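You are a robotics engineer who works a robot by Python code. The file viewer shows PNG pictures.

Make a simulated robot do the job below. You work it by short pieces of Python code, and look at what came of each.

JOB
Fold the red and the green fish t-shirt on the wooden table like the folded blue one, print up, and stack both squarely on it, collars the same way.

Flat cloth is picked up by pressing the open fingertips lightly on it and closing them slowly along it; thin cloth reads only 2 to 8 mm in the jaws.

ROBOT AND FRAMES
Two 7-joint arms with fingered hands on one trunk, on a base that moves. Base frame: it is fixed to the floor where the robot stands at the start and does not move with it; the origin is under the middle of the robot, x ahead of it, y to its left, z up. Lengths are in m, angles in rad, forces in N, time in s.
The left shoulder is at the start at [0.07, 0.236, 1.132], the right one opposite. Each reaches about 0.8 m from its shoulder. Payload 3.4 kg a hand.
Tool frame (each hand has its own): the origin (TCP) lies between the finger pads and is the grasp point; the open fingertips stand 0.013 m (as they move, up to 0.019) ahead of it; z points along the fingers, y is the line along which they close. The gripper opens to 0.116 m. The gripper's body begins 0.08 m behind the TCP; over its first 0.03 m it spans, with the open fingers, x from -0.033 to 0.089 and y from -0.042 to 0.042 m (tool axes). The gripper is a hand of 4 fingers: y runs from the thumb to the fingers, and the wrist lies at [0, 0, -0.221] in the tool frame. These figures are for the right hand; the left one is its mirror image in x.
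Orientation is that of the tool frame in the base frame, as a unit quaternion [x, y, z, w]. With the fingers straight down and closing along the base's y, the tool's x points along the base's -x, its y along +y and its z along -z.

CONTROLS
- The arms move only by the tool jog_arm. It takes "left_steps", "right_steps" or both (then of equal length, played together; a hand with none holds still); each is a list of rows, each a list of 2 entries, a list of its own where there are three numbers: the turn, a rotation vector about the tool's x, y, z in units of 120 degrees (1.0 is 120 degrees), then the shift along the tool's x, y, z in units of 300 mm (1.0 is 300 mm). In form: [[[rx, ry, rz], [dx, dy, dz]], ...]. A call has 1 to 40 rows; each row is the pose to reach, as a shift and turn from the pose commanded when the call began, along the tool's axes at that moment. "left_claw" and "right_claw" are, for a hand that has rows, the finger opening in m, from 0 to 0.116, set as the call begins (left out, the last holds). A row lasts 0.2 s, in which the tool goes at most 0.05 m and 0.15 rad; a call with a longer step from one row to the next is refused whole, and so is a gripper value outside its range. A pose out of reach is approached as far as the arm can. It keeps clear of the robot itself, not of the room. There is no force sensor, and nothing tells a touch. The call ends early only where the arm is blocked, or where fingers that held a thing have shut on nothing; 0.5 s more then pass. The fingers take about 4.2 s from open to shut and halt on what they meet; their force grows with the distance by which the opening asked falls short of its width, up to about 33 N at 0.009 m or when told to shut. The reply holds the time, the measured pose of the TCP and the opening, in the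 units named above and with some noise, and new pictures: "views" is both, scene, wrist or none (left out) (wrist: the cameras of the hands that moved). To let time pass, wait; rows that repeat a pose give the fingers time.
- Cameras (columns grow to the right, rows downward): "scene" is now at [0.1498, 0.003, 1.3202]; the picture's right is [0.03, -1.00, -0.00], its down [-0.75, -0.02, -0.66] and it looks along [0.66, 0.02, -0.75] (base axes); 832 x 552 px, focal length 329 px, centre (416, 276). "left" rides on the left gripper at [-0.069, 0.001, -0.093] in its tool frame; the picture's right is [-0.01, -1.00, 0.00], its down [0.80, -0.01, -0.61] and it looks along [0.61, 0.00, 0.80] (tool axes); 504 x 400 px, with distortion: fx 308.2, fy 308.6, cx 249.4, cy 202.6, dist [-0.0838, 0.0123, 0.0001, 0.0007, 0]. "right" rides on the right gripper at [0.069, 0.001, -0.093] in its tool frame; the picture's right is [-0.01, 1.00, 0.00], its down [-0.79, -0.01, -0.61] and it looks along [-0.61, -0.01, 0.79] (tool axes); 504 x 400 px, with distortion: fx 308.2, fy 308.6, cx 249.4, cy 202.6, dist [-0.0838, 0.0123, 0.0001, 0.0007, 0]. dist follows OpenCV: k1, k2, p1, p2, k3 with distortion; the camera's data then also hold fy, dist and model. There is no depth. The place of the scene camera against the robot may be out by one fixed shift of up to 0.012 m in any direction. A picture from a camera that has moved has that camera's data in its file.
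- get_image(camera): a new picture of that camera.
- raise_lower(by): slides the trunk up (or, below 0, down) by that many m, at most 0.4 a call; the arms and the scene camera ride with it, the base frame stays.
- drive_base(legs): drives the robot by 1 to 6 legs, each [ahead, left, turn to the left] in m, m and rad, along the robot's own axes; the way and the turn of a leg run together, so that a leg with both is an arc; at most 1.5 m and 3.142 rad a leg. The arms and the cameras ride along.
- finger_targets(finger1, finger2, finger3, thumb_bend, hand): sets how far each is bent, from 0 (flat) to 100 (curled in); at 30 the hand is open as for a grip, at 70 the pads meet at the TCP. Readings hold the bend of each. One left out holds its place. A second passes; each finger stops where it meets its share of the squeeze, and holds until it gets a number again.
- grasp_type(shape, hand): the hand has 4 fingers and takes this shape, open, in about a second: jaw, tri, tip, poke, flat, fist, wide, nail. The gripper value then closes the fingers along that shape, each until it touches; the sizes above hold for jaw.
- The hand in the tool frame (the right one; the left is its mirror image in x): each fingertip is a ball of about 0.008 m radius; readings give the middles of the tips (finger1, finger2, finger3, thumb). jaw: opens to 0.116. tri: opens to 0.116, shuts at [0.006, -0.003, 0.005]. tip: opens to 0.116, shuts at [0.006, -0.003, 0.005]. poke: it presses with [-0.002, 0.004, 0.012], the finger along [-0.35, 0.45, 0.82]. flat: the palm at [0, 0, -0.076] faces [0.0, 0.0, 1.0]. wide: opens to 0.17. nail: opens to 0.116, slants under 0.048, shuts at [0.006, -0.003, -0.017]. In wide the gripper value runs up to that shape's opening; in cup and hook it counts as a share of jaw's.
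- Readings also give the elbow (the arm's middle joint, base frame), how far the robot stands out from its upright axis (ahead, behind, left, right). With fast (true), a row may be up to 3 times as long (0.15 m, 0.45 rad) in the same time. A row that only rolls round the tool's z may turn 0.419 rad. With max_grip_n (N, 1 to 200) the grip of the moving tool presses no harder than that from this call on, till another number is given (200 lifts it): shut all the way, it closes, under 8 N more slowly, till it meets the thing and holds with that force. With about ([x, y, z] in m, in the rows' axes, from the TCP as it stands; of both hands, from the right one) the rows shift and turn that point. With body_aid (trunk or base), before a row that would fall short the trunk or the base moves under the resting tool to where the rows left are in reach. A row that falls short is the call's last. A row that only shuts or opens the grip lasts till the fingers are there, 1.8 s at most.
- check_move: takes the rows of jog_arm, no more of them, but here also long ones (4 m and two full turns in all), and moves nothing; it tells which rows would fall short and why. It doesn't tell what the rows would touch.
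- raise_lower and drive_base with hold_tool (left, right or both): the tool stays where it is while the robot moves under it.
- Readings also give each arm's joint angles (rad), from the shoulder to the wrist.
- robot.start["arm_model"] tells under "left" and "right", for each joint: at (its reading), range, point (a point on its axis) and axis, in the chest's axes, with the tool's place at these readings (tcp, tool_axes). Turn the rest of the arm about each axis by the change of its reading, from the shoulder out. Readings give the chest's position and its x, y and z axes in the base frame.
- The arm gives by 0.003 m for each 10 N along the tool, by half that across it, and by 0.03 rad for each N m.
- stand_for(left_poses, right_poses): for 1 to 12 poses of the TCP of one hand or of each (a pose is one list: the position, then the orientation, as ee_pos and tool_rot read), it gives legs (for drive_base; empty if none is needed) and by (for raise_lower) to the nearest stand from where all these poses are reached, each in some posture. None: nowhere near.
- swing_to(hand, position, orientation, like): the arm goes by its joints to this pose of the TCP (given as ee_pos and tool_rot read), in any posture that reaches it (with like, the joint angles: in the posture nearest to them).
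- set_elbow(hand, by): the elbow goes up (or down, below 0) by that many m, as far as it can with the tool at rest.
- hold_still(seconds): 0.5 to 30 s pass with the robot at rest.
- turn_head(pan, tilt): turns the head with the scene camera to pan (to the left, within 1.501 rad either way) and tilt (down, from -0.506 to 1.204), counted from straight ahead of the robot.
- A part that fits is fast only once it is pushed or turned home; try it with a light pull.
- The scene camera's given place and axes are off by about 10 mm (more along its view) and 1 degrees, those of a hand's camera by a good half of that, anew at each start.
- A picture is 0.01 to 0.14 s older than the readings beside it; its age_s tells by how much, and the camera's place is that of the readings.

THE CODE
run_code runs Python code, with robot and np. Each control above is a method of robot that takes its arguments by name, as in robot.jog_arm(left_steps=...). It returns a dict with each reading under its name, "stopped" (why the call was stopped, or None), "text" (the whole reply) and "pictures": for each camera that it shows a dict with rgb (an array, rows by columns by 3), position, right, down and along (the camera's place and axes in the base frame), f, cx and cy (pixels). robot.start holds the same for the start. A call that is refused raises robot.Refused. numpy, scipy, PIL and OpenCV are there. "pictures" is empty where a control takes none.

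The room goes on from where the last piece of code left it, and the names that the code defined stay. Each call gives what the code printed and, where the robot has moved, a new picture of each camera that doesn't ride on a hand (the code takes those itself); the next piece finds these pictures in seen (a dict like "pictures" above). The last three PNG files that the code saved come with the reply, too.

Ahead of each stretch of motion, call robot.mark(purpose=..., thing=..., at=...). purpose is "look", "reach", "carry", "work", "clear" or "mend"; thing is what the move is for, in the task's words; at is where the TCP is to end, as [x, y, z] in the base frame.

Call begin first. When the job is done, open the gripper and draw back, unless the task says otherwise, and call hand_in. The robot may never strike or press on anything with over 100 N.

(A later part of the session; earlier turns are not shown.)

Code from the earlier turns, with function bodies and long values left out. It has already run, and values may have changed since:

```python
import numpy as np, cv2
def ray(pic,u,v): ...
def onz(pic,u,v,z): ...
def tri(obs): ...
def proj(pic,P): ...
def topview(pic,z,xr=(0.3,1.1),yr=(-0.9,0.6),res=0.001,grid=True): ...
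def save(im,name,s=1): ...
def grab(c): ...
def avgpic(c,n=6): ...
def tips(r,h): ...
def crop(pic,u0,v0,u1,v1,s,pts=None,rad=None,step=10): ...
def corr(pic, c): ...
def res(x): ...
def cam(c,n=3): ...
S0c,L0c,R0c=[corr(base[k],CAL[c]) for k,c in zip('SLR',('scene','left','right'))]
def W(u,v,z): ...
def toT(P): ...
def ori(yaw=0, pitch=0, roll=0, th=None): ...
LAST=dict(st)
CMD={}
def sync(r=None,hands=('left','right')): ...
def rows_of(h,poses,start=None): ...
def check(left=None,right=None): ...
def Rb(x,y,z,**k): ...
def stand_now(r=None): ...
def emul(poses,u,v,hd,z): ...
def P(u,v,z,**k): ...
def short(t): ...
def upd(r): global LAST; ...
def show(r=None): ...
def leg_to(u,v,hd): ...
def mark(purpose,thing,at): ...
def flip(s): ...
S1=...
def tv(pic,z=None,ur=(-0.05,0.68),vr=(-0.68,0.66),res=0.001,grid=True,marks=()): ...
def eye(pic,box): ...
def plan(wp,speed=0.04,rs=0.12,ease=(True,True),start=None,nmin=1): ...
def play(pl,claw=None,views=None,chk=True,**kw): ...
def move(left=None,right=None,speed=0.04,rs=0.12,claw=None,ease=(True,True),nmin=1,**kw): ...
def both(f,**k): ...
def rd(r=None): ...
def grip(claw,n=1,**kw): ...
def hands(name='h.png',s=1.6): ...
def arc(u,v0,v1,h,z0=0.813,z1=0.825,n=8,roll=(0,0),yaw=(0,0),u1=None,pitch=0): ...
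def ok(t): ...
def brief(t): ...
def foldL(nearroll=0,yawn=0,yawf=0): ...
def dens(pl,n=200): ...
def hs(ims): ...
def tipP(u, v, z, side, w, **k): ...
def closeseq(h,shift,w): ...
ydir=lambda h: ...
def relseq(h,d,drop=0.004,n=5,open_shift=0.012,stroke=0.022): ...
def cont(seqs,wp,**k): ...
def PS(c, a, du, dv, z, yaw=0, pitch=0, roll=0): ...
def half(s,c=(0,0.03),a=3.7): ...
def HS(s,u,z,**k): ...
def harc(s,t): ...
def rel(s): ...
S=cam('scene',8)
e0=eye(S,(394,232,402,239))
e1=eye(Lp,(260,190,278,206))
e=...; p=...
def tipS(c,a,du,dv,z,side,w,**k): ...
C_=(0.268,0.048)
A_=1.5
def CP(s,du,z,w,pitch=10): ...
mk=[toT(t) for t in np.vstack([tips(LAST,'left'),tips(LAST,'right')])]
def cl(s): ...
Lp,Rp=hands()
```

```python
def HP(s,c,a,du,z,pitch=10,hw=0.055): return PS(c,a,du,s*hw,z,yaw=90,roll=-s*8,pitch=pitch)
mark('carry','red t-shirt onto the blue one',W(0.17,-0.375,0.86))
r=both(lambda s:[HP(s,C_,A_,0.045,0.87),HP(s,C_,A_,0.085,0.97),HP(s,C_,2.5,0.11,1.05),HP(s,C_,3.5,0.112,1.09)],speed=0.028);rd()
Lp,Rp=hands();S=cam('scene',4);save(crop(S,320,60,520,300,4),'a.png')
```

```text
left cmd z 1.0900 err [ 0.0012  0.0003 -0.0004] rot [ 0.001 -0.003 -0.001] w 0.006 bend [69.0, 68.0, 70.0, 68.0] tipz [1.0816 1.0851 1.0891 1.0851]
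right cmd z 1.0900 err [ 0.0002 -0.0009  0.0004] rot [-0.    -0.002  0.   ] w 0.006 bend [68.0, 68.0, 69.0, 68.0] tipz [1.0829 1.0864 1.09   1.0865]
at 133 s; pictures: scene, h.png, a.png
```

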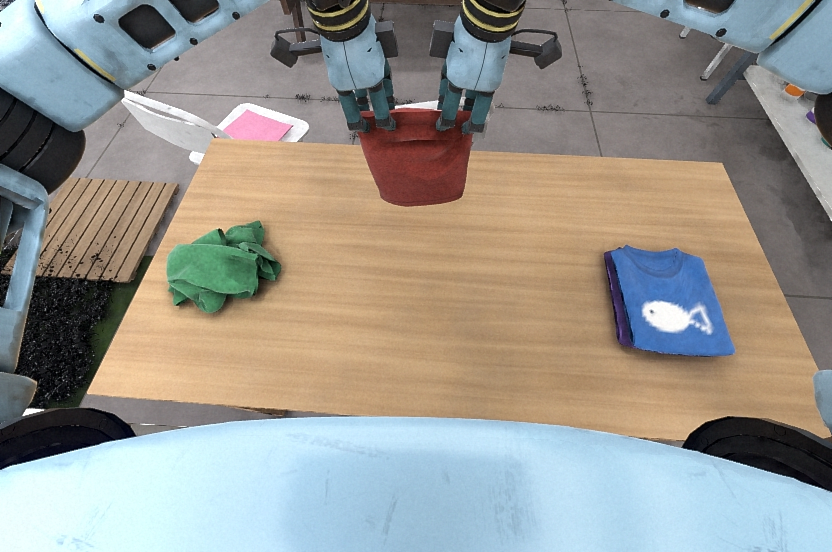

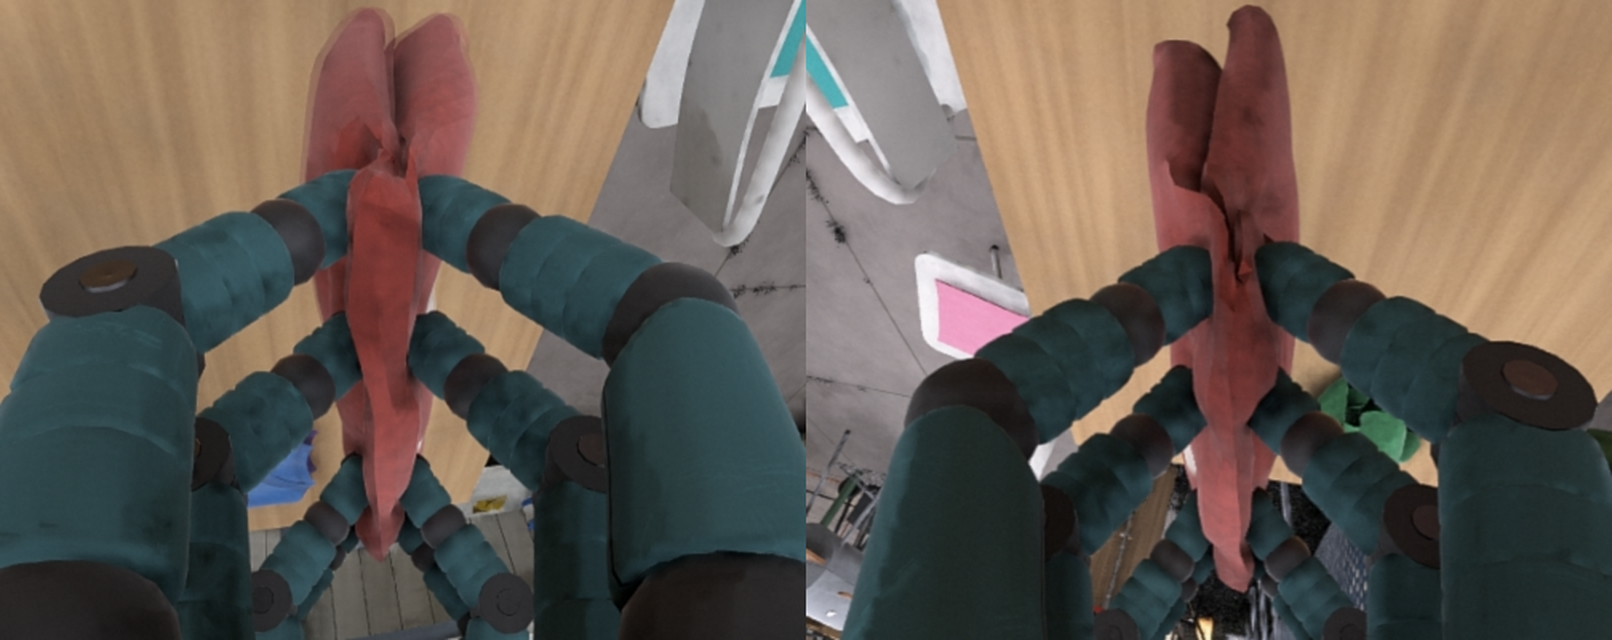

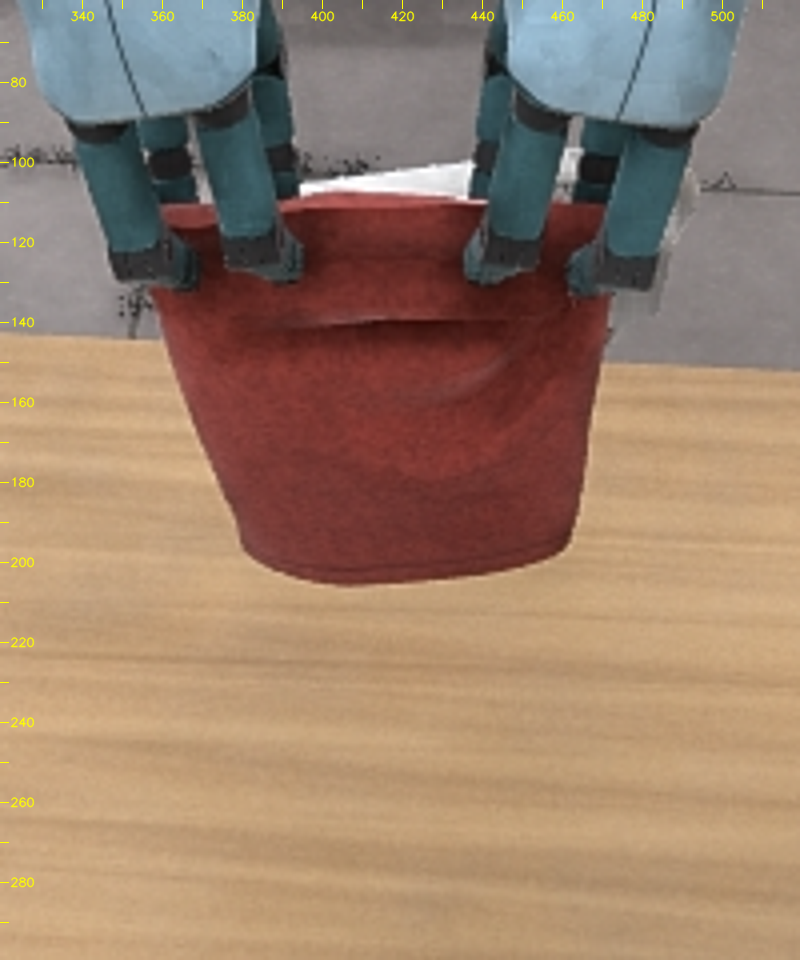

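```python
for nm,uv in (('R foot',(641,467)),('R foot2',(637,455)),('L foot',(296,479)),('L foot2',(307,474))):
    print(nm,toT(onz(S0c,*uv,0.0)))
for nm,uv in (('R top',(772,380)),('R top2',(830,381)),('L top',(184,397)),('L top2',(236,396))):
    print(nm,toT(onz(S0c,*uv,0.775)))
for z in (0.1,0.2,0.3,0.4):
    print(z,[onz(S0c,*uv,z)[:2].round(3) for uv in ((340,551),(360,535),(380,532),(450,535),(475,541),(487,551))])
    print('   rear',[onz(L0c,*uv,z)[:2].round(3) for uv in ((229,203),(235,223),(258,232),(332,229),(347,215),(350,197))])
for nm,uv,z in (('white corner',(124,411),0.75),('white foot',(268,510),0.0)):
    print(nm,toT(onz(S0c,*uv,z)))
save(S0c['rgb'][330:552],'a.png',2)
```

```text
R foot [ 0.0116 -0.6403  0.    ]
R foot2 [ 0.0501 -0.6444  0.    ]
L foot [0.0125 0.5815 0.    ]
L foot2 [0.0266 0.546  0.    ]
R top [-0.0045 -0.4624  0.775 ]
R top2 [-0.0094 -0.5632  0.775 ]
L top [-0.0035  0.558   0.775 ]
L top2 [-0.0044  0.4706  0.775 ]
0.1 [array([0.169, 0.216]), array([0.208, 0.164]), array([0.217, 0.106]), array([ 0.218, -0.1  ]), array([ 0.208, -0.173]), array([ 0.186, -0.205])]
   rear [array([-0.177,  0.232]), array([-0.288,  0.209]), array([-0.341,  0.106]), array([-0.321, -0.225]), array([-0.239, -0.277]), array([-0.143, -0.269])]
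0.2 [array([0.167, 0.198]), array([0.202, 0.15 ]), array([0.211, 0.097]), array([ 0.212, -0.092]), array([ 0.202, -0.159]), array([ 0.183, -0.189])]
   rear [array([-0.1  ,  0.225]), array([-0.2  ,  0.204]), array([-0.247,  0.112]), array([-0.23 , -0.187]), array([-0.156, -0.234]), array([-0.069, -0.227])]
0.3 [array([0.165, 0.18 ]), array([0.197, 0.137]), array([0.205, 0.089]), array([ 0.206, -0.084]), array([ 0.197, -0.145]), array([ 0.179, -0.172])]
   rear [array([-0.023,  0.218]), array([-0.111,  0.199]), array([-0.154,  0.117]), array([-0.138, -0.149]), array([-0.072, -0.19 ]), array([ 0.005, -0.185])]
0.4 [array([0.163, 0.163]), array([0.192, 0.124]), array([0.199, 0.08 ]), array([ 0.2  , -0.076]), array([ 0.192, -0.131]), array([ 0.176, -0.156])]
   rear [array([0.055, 0.21 ]), array([-0.023,  0.194]), array([-0.06 ,  0.122]), array([-0.047, -0.111]), array([ 0.011, -0.147]), array([ 0.079, -0.142])]
white corner [-0.0146  0.6679  0.75  ]
white foot [-0.0738  0.6553  0.    ]
at 133 s; pictures: a.png
```

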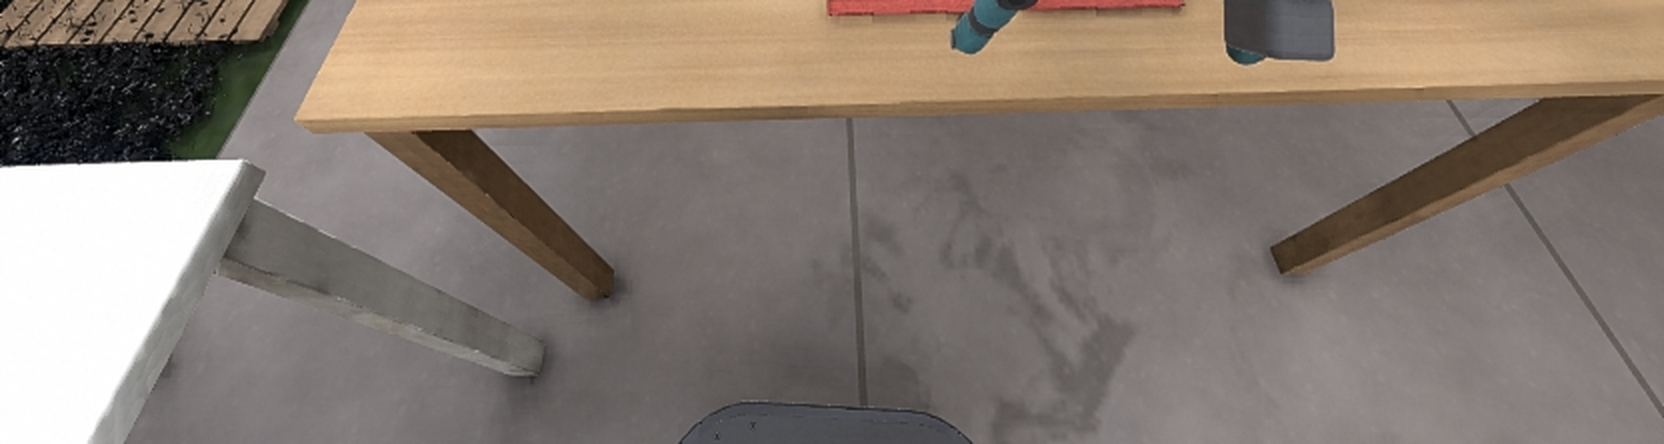

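```python
def drape(s,c=(0,-0.430),a=0,z0=0.836,uf=0.162):
    return [HP(s,c,a,uf+0.225,z0+0.235),HP(s,c,a,uf+0.185,z0+0.185,pitch=13),HP(s,c,a,uf+0.115,z0+0.112,pitch=17),HP(s,c,a,uf+0.04,z0+0.05,pitch=20),HP(s,c,a,uf,z0+0.028,pitch=20)]
t=check(emul(drape(1),-0.19,-0.35,0,1.233),emul(drape(-1),-0.19,-0.35,0,1.233));print(brief(t))
if ok(t):
    r=upd(robot.drive_base(legs=[leg_to(-0.19,-0.35,0)]));sync();show()
    S=cam('scene',4);save(tv(S,0.836,ur=(0.05,0.45),vr=(-0.62,-0.22),res=0.0004),'t0.png');Lp,Rp=hands()
```

```text
OK
left T [ 0.3478 -0.2931  1.0898] err [0. 0. 0.] rot err 0.000 w 0.006 bend [69.0, 68.0, 70.0, 68.0] q [ 1.55  0.46 -1.32  1.55 -1.69  1.61  1.08]
right T [ 0.347  -0.4039  1.0902] err [0. 0. 0.] rot err 0.000 w 0.006 bend [68.0, 68.0, 69.0, 68.0] q [ 1.76  0.48 -1.6   1.55  1.65 -1.43 -2.05]
t 138.0 stand [-0.1817 -0.3515  1.2339] hd 0.2
at 139 s; pictures: scene, t0.png, h.png
```

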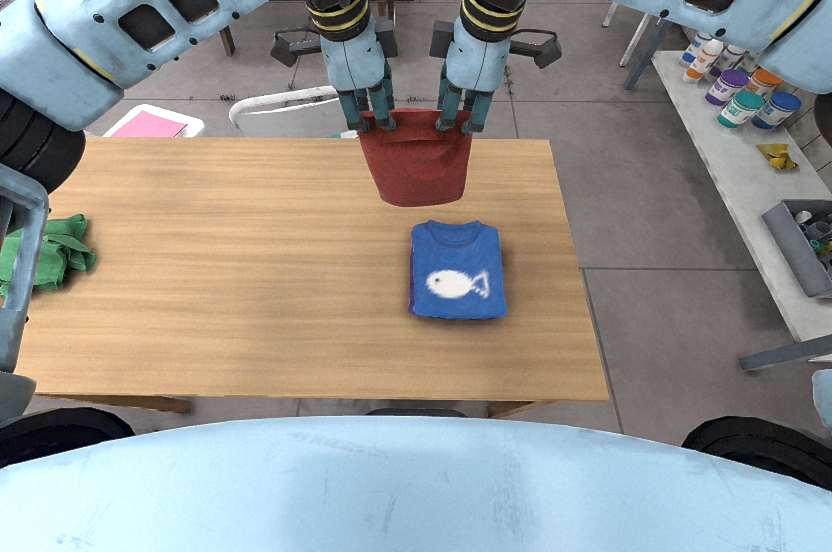

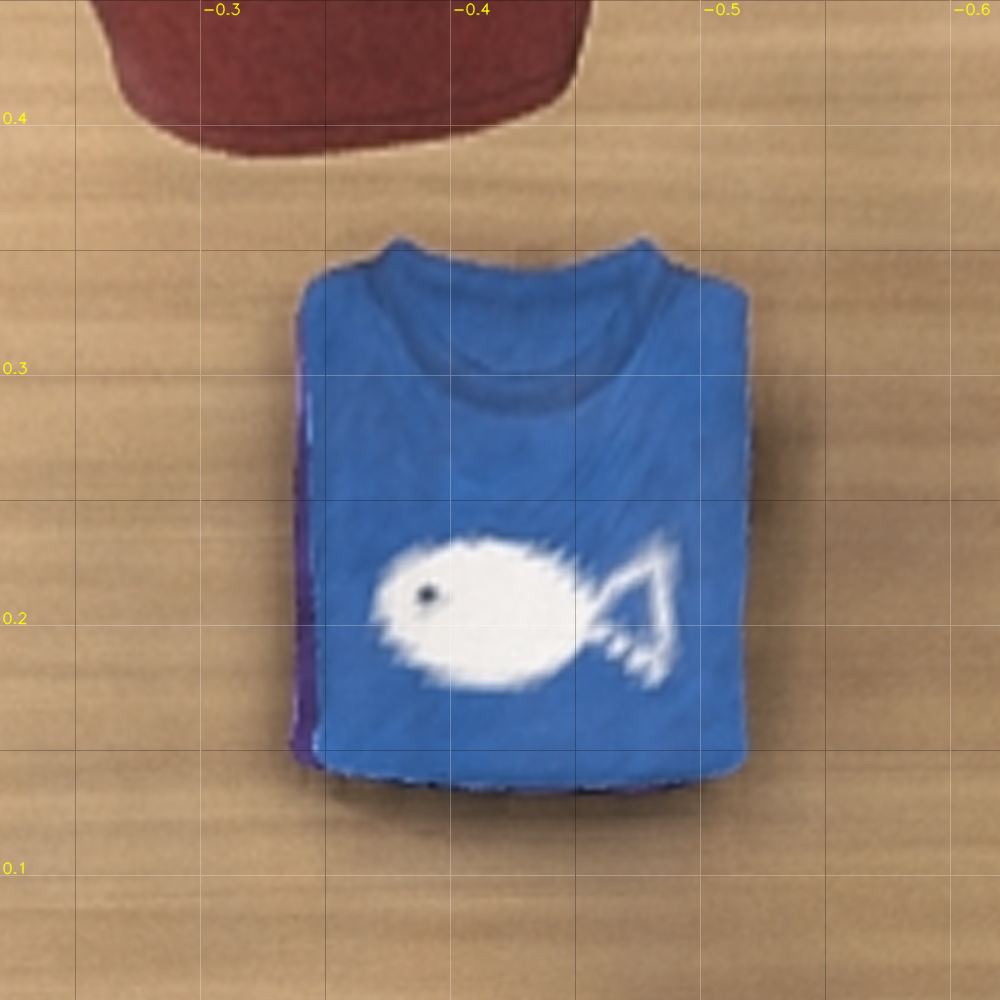

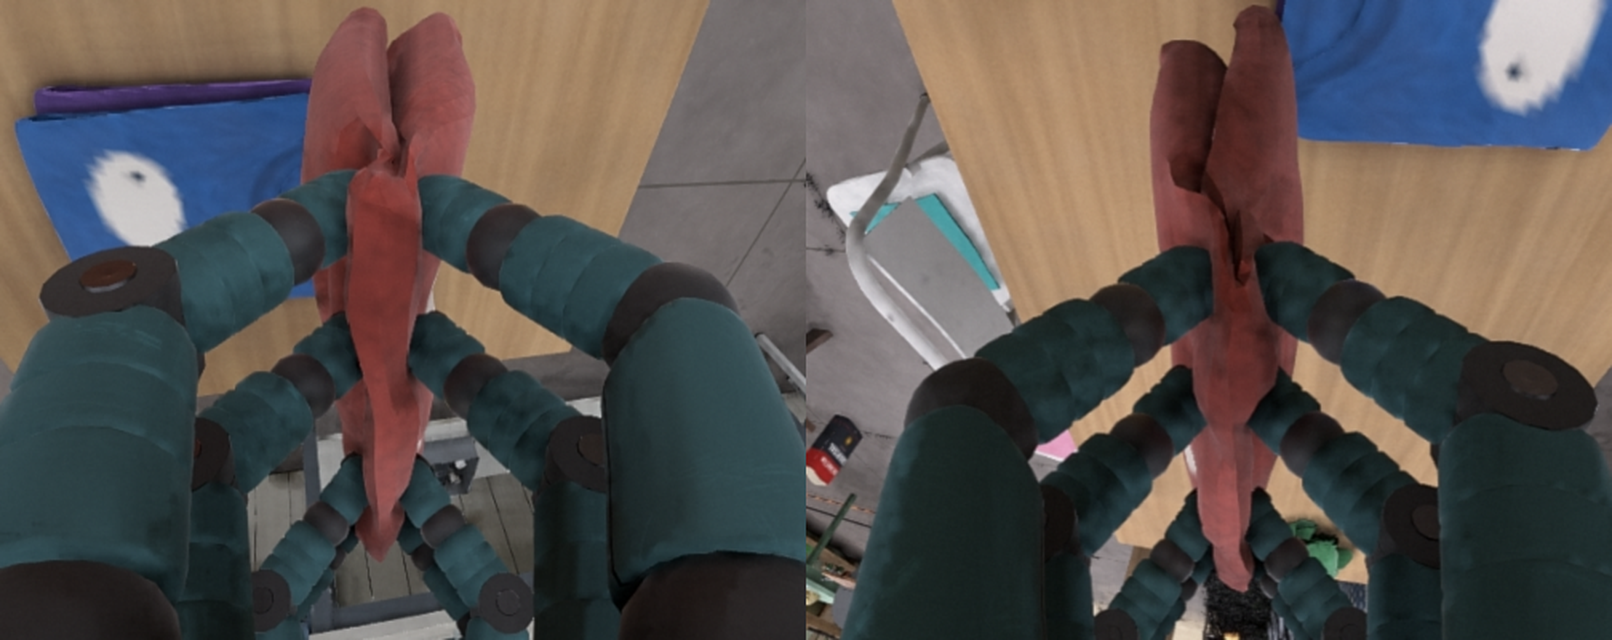

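```python
o,d=ray(S,410,205);print([toT(o+d*t).round(3) for t in (0.55,0.6,0.65)])
cB=(0,-0.4305)
r=both(lambda s:[HP(s,cB,0,0.372,1.065,pitch=11)]+drape(s,cB)[1:3],speed=0.022);rd()
Lp,Rp=hands();S=cam('scene',4);save(crop(S,360,120,560,340,4),'a.png')
```

```text
[array([ 0.278, -0.34 ,  0.979]), array([ 0.309, -0.339,  0.94 ]), array([ 0.34 , -0.337,  0.9  ])]
left cmd z 0.9480 err [0.0001 0.0002 0.0003] rot [-0.003  0.003  0.003] w 0.006 bend [69.0, 68.0, 70.0, 68.0] tipz [0.9392 0.9429 0.9489 0.9448]
right cmd z 0.9480 err [-0.0004  0.0011  0.0004] rot [-0.001  0.002  0.004] w 0.006 bend [69.0, 69.0, 69.0, 68.0] tipz [0.9397 0.9433 0.9491 0.9456]
at 149 s; pictures: scene, h.png, a.png
```

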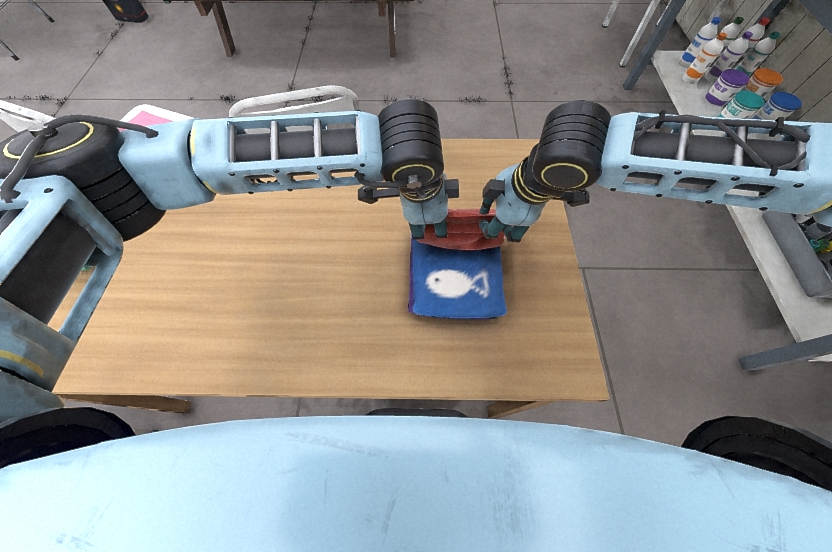

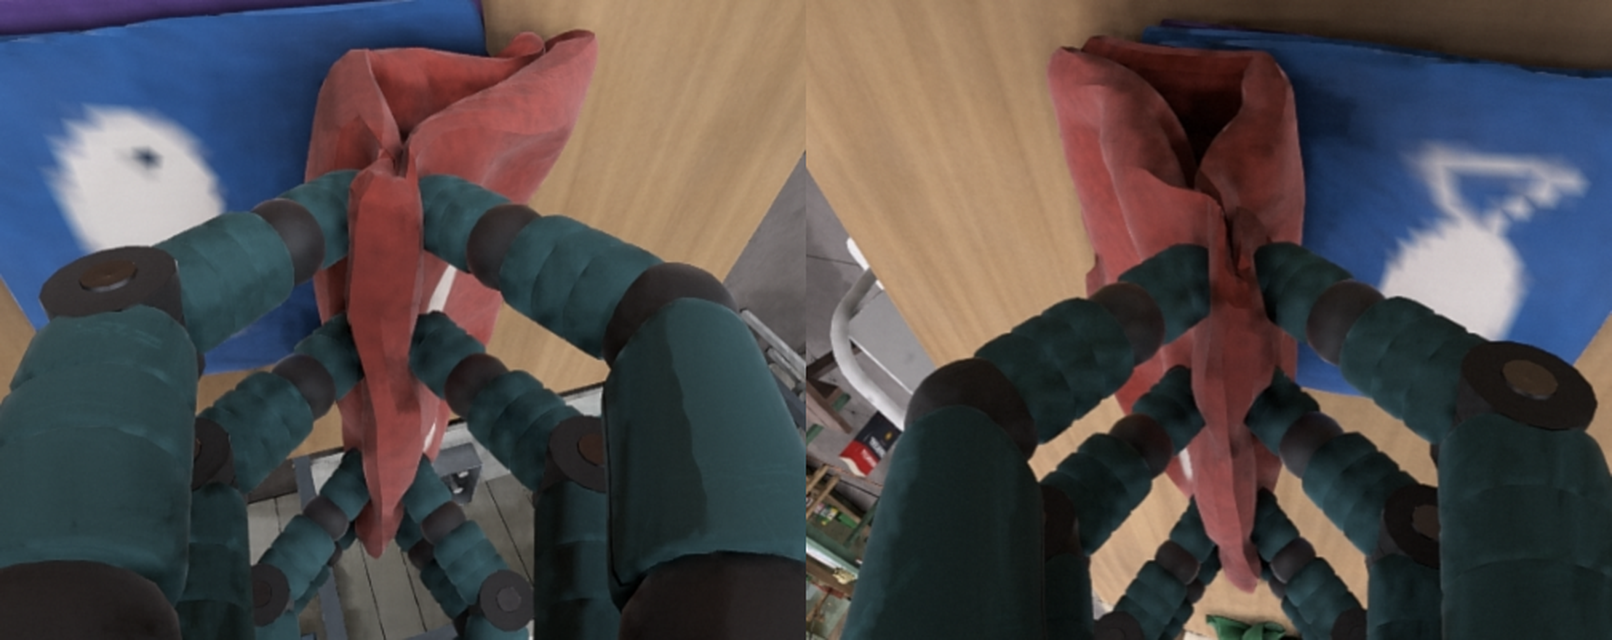

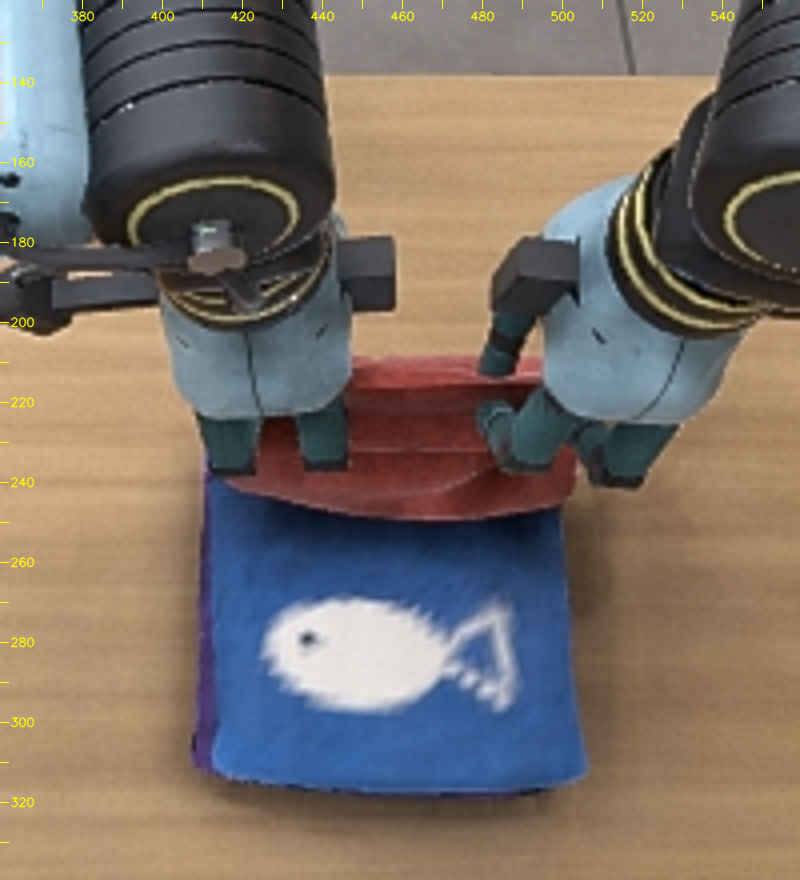

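```python
r=both(lambda s:drape(s,cB)[3:],speed=0.02);rd()
Lp,Rp=hands();S=cam('scene',4);save(tv(S,0.855,ur=(0.05,0.45),vr=(-0.62,-0.22),res=0.0004),'t0.png')
```

```text
left cmd z 0.8640 err [-0.0001  0.0004  0.0008] rot [-0.002  0.001  0.001] w 0.006 bend [69.0, 68.0, 70.0, 68.0] tipz [0.8553 0.859  0.8659 0.8618]
right cmd z 0.8640 err [0.0001 0.0013 0.0007] rot [-0.006 -0.002 -0.001] w 0.0062 bend [69.0, 69.0, 69.0, 68.0] tipz [0.8555 0.8592 0.8657 0.8623]
at 163 s; pictures: scene, h.png, t0.png
```

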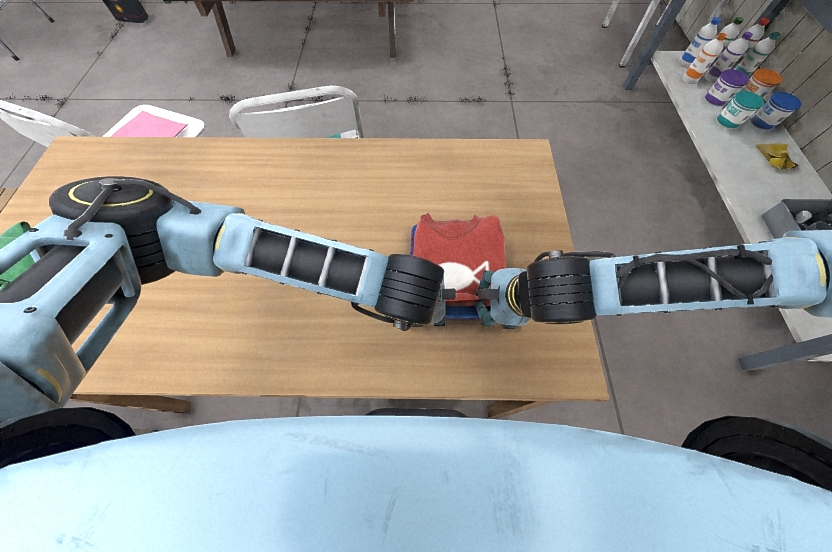

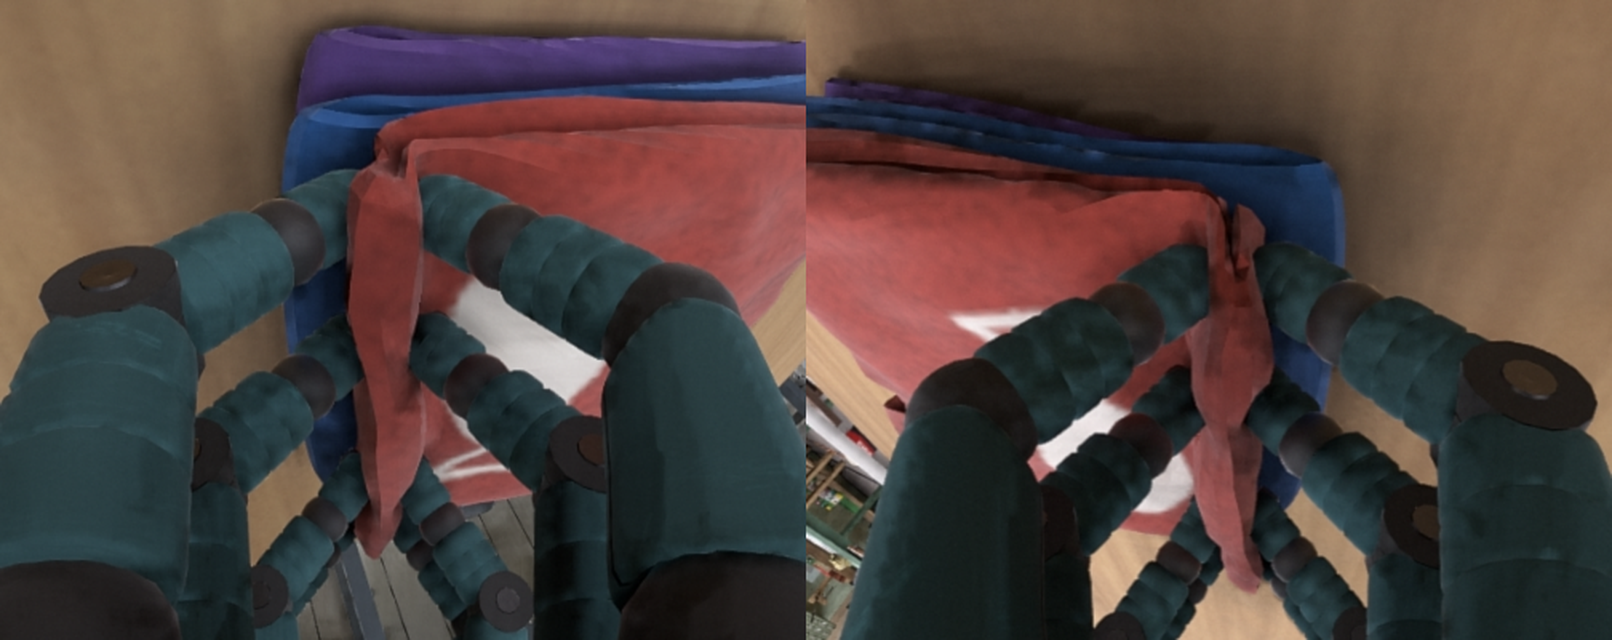

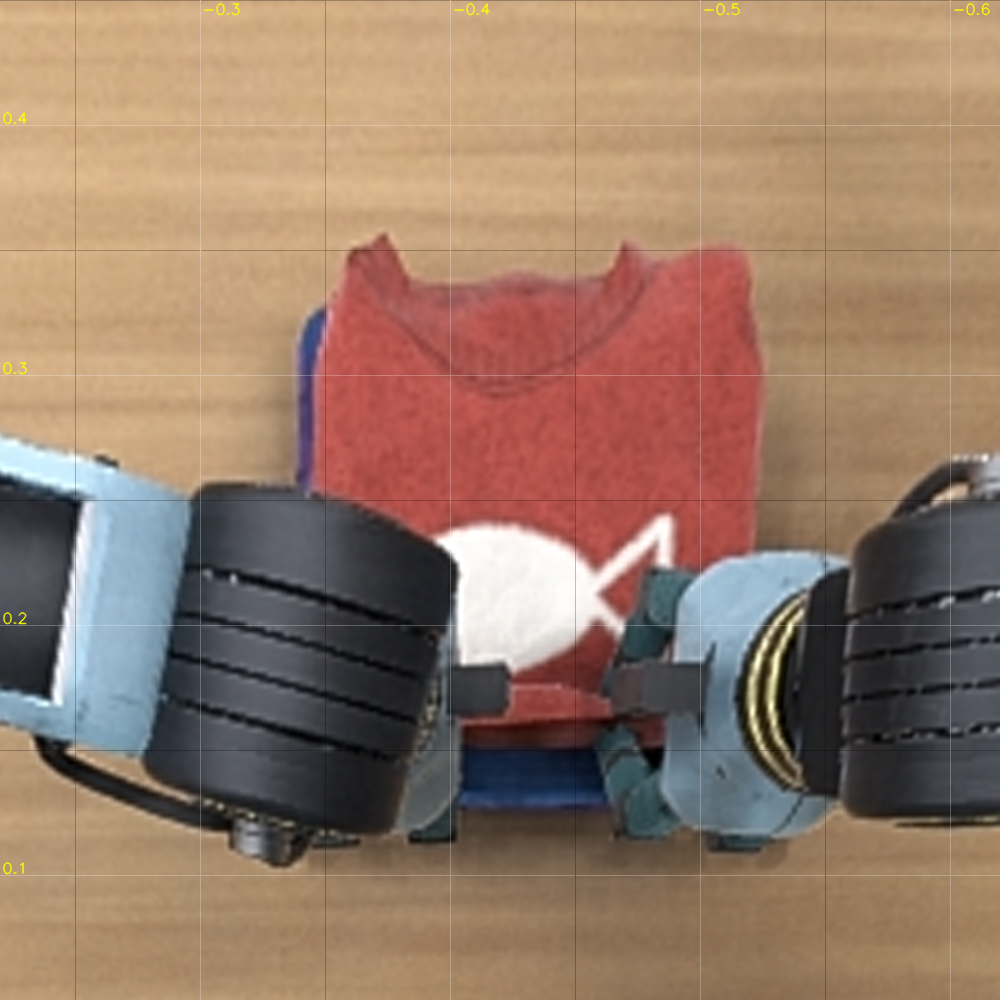

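```python
mark('clear','red t-shirt',W(0.24,-0.25,0.95))
def rel(s):
    return [HP(s,cB,0,0.162-0.0028*i,0.864+0.0004*i,pitch=20-0.7*i) for i in range(1,8)]+[HP(s,cB,0,0.135,0.874,pitch=13),HP(s,cB,0,0.132,0.89,pitch=10)]
pl=cont({'left':rel(1),'right':rel(-1)},{'left':[P(0.16,-0.35,0.92,yaw=88,roll=-8,pitch=3),P(0.24,-0.20,0.95,yaw=80,roll=-5)],'right':[P(0.16,-0.51,0.92,yaw=88,roll=8,pitch=0),P(0.22,-0.60,0.95,yaw=85,roll=5)]})
r=play(pl,claw={'left':0.04,'right':0.04});rd()
Lp,Rp=hands();S=cam('scene',4);save(tv(S,0.857,ur=(0.05,0.45),vr=(-0.62,-0.22),res=0.0004),'t0.png')
```

```text
left cmd z 0.9500 err [-0.0001  0.001   0.0002] rot [0.002 0.005 0.004] w 0.04 bend [56.0, 56.0, 56.0, 56.0] tipz [0.9429 0.9473 0.9472 0.9448]
right cmd z 0.9500 err [-0.0001  0.0009  0.0004] rot [-0.006 -0.002  0.001] w 0.0411 bend [56.0, 56.0, 56.0, 56.0] tipz [0.9453 0.9478 0.9477 0.9436]
at 168 s; pictures: scene, h.png, t0.png
```

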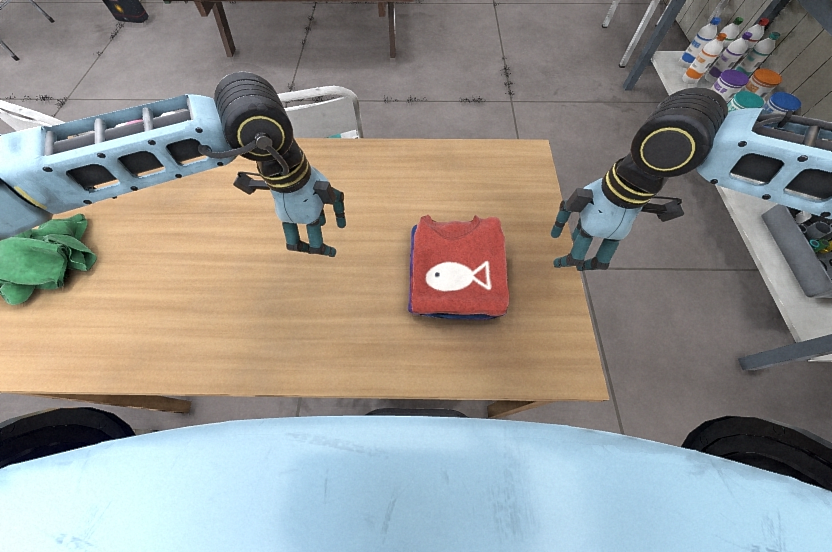

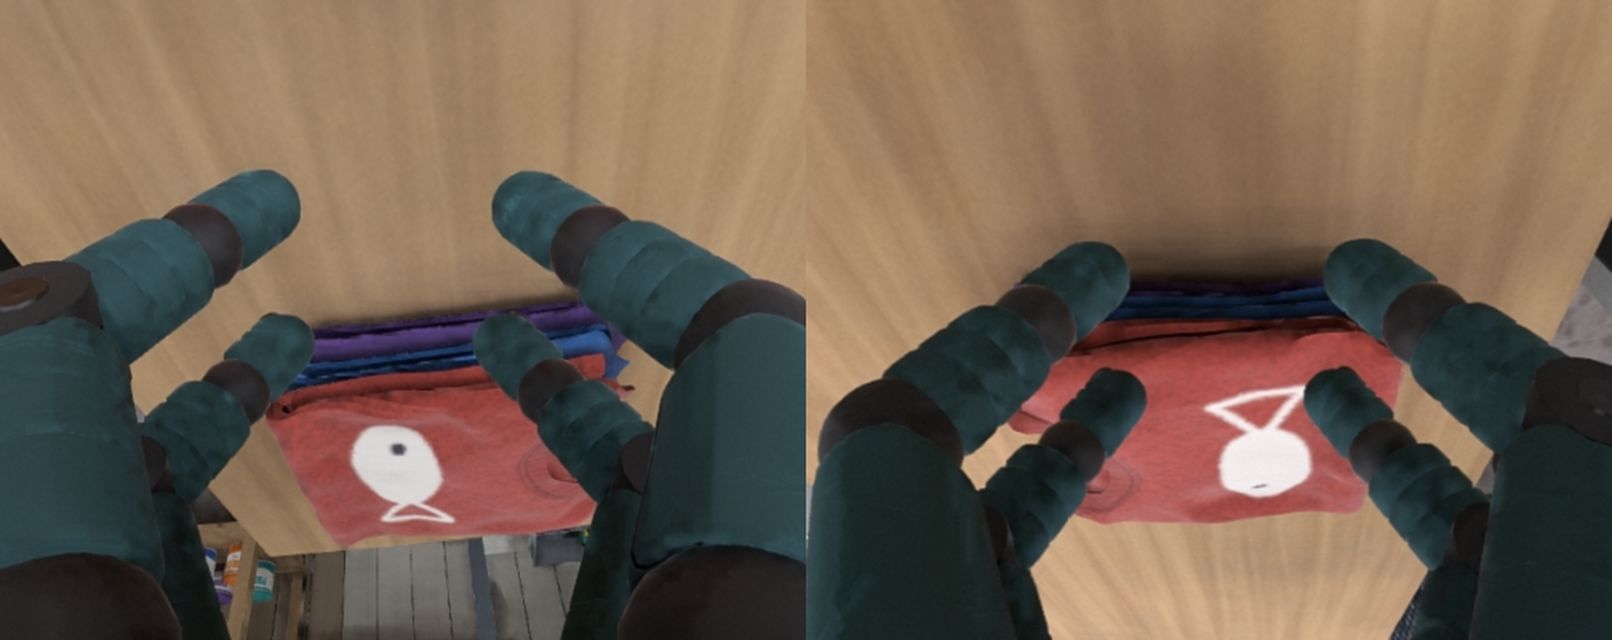

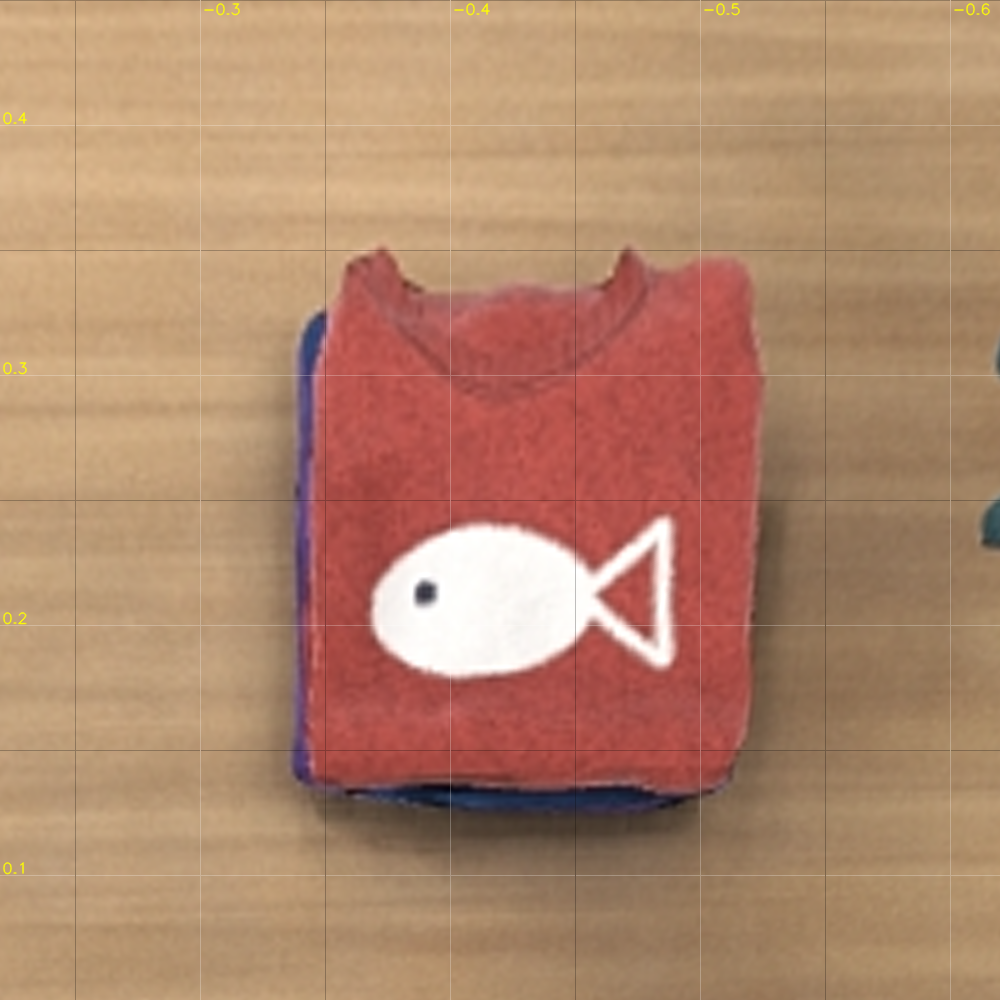

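```python
RED_S=S
e0=eye(S,(433,271,441,279));e1=eye(Lp,(241,274,257,288));p,e=tri([(S,*e0),(Lp,*e1)]);print('red eye',toT(p),e)
mark('reach','green t-shirt',W(0.27,0.40,0.90))
r=upd(robot.drive_base(legs=[leg_to(-0.15,0.10,0)]));sync();show()
SG0=cam('scene',8);LG0=cam('left',3)
uv=proj(SG0,W(0.27,0.45,0.83)).astype(int);save(crop(SG0,uv[0]-80,uv[1]-65,uv[0]+80,uv[1]+65,8),'a.png')
r=move(left=[P(0.27,0.38,0.975,yaw=88,roll=5),P(0.27,0.49,0.985,yaw=90,roll=15)],claw={'left':0.07});
LG1=cam('left',6);save(LG1['rgb'],'h.png',3)
```

```text
red eye [ 0.2107 -0.39    0.8638] [0.0011, 0.0011]
left T [0.2775 0.2428 0.95  ] err [0. 0. 0.] rot err 0.000 w 0.04 bend [56.0, 56.0, 56.0, 56.0] q [ 1.33  0.88 -1.5   1.98 -1.72  1.44  0.92]
right T [ 0.2525 -0.1564  0.9503] err [0. 0. 0.] rot err 0.000 w 0.0411 bend [56.0, 56.0, 56.0, 56.0] q [ 1.61  1.21 -1.82  2.09  1.54 -1.31 -2.17]
t 170.7 stand [-0.1469  0.095   1.2342] hd -0.4
at 174 s; pictures: scene, a.png, h.png
```

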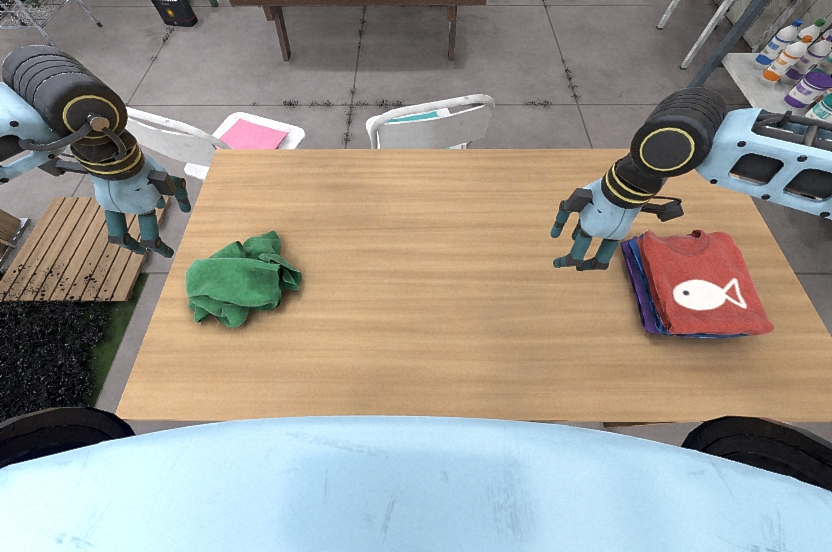

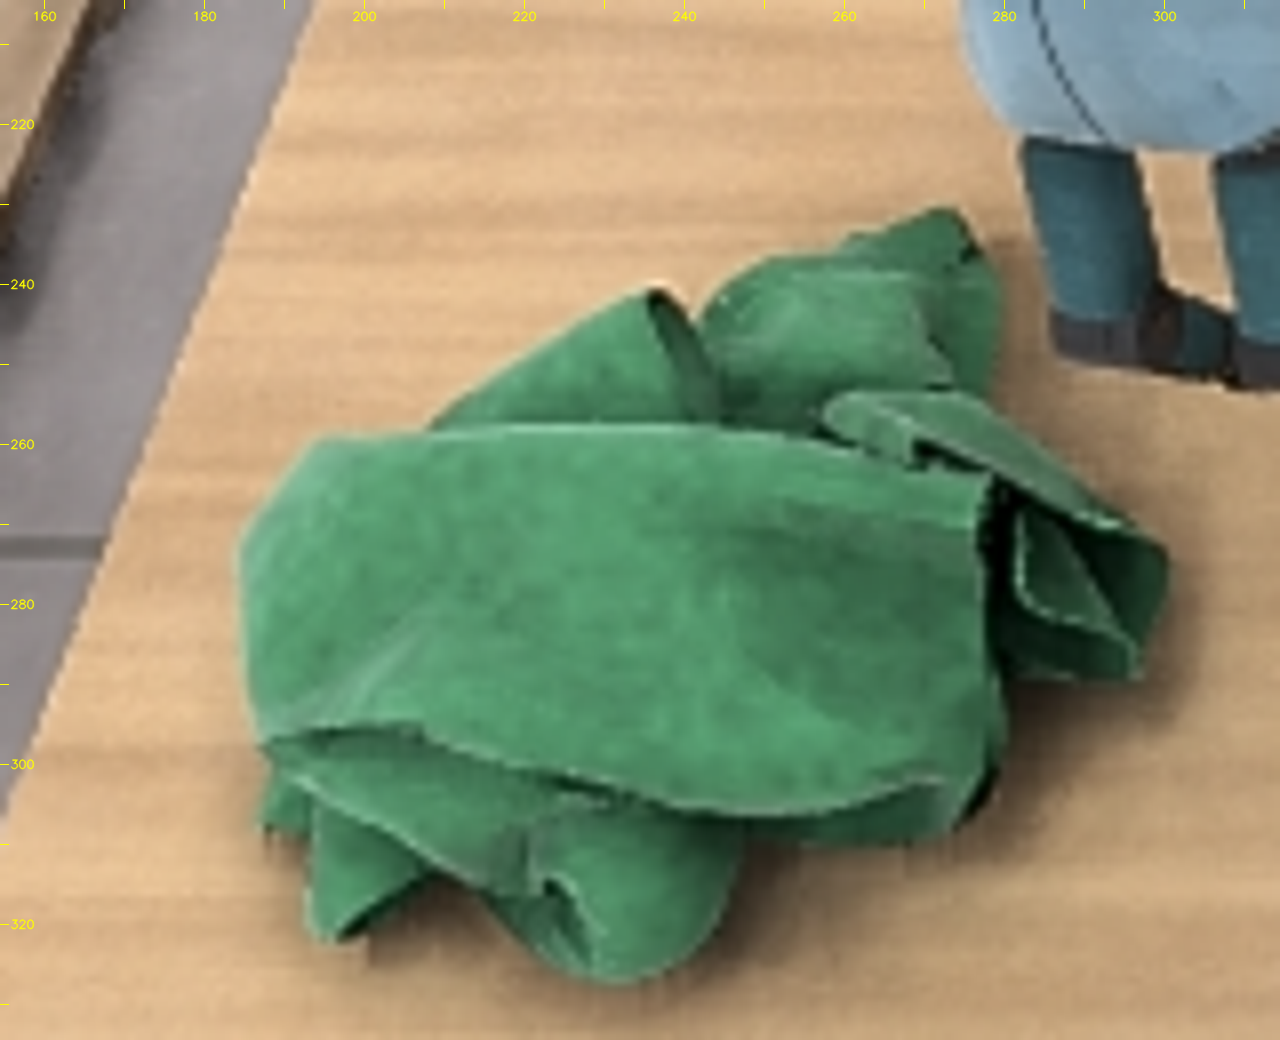

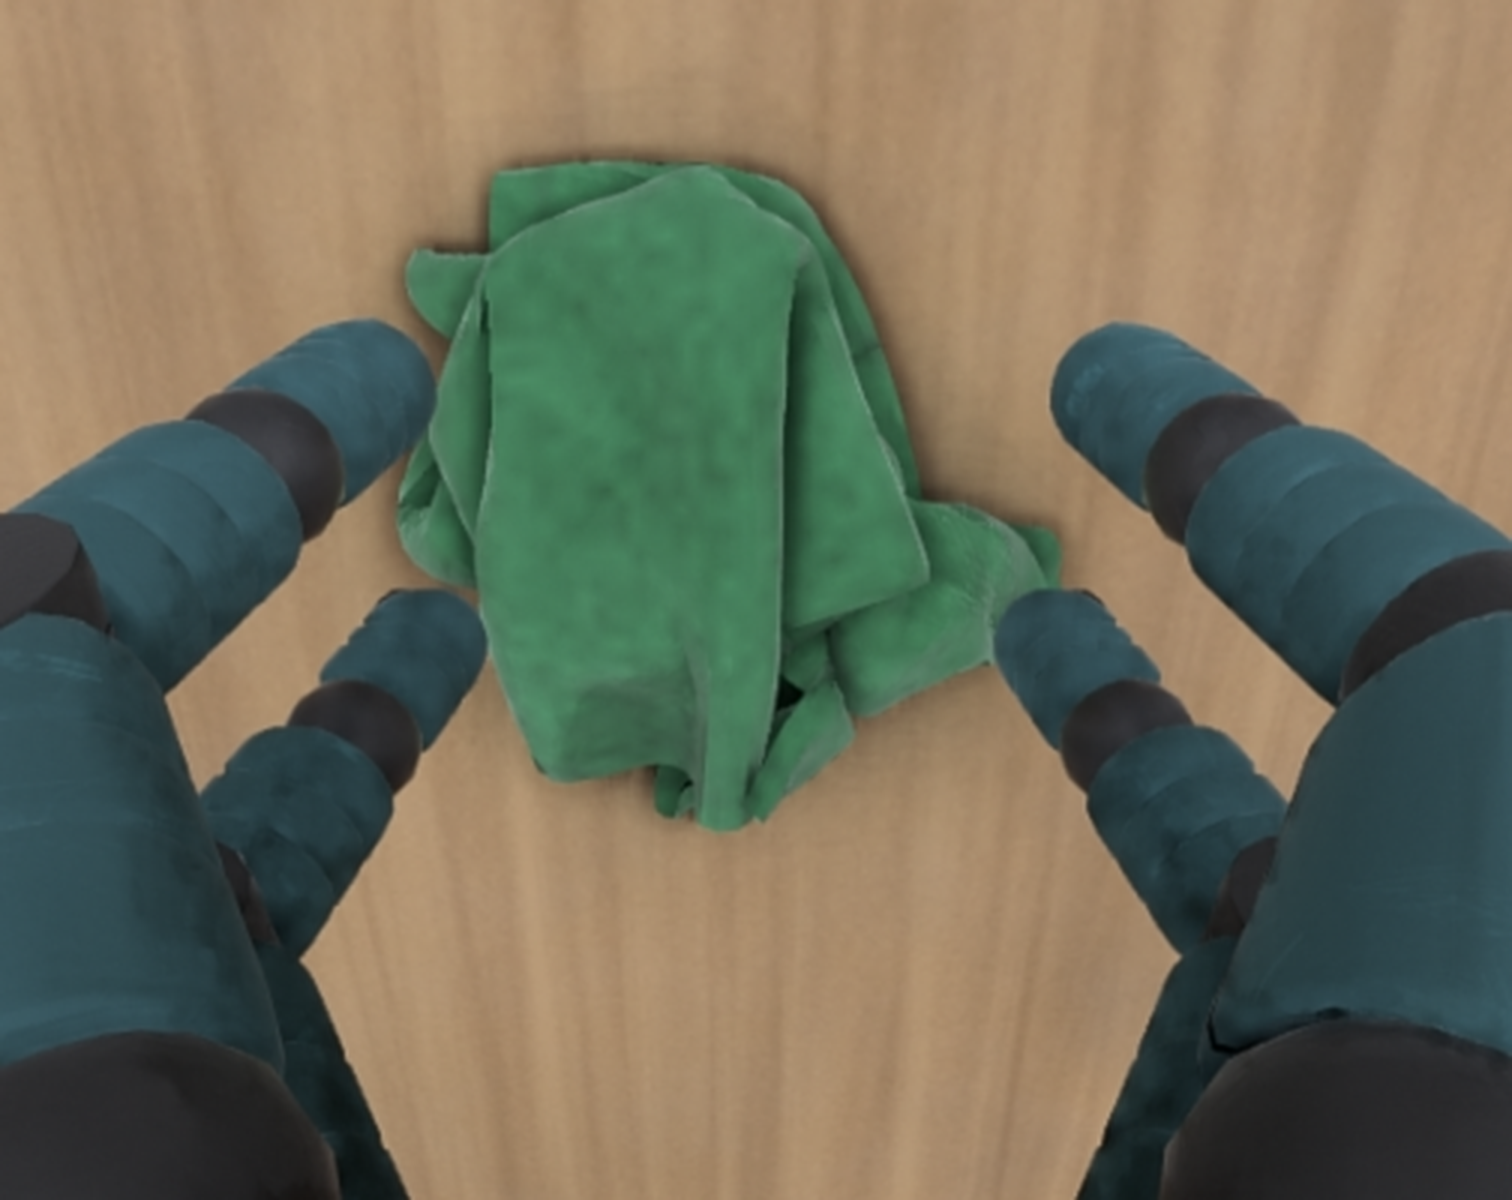

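```python
def enh(im):
    g=im[...,1].astype(np.float32);m=(im[...,1].astype(int)>im[...,0].astype(int)+12)&(im[...,1].astype(int)>im[...,2].astype(int)+5)
    lo=cv2.GaussianBlur(g*m,(0,0),im.shape[1]/25)/np.maximum(cv2.GaussianBlur(m.astype(np.float32),(0,0),im.shape[1]/25),1e-3)
    o=np.clip(140+(g-lo)*4,0,255).astype(np.uint8);out=np.dstack([o,o,o]);out[~m]=(im[~m]*0.6).astype(np.uint8);return out
LG1=cam('left',16);SG1=cam('scene',16)
save(enh(crop(LG1,120,40,370,290,5)),'a.png')
save(enh(crop(SG1,175,220,310,335,9)),'b.png')
save(hs([enh(crop(S0c,220,220,345,315,6)),enh(crop(S1,110,335,255,460,6))]),'c.png')
```

```text
at 174 s; pictures: a.png, b.png, c.png
```

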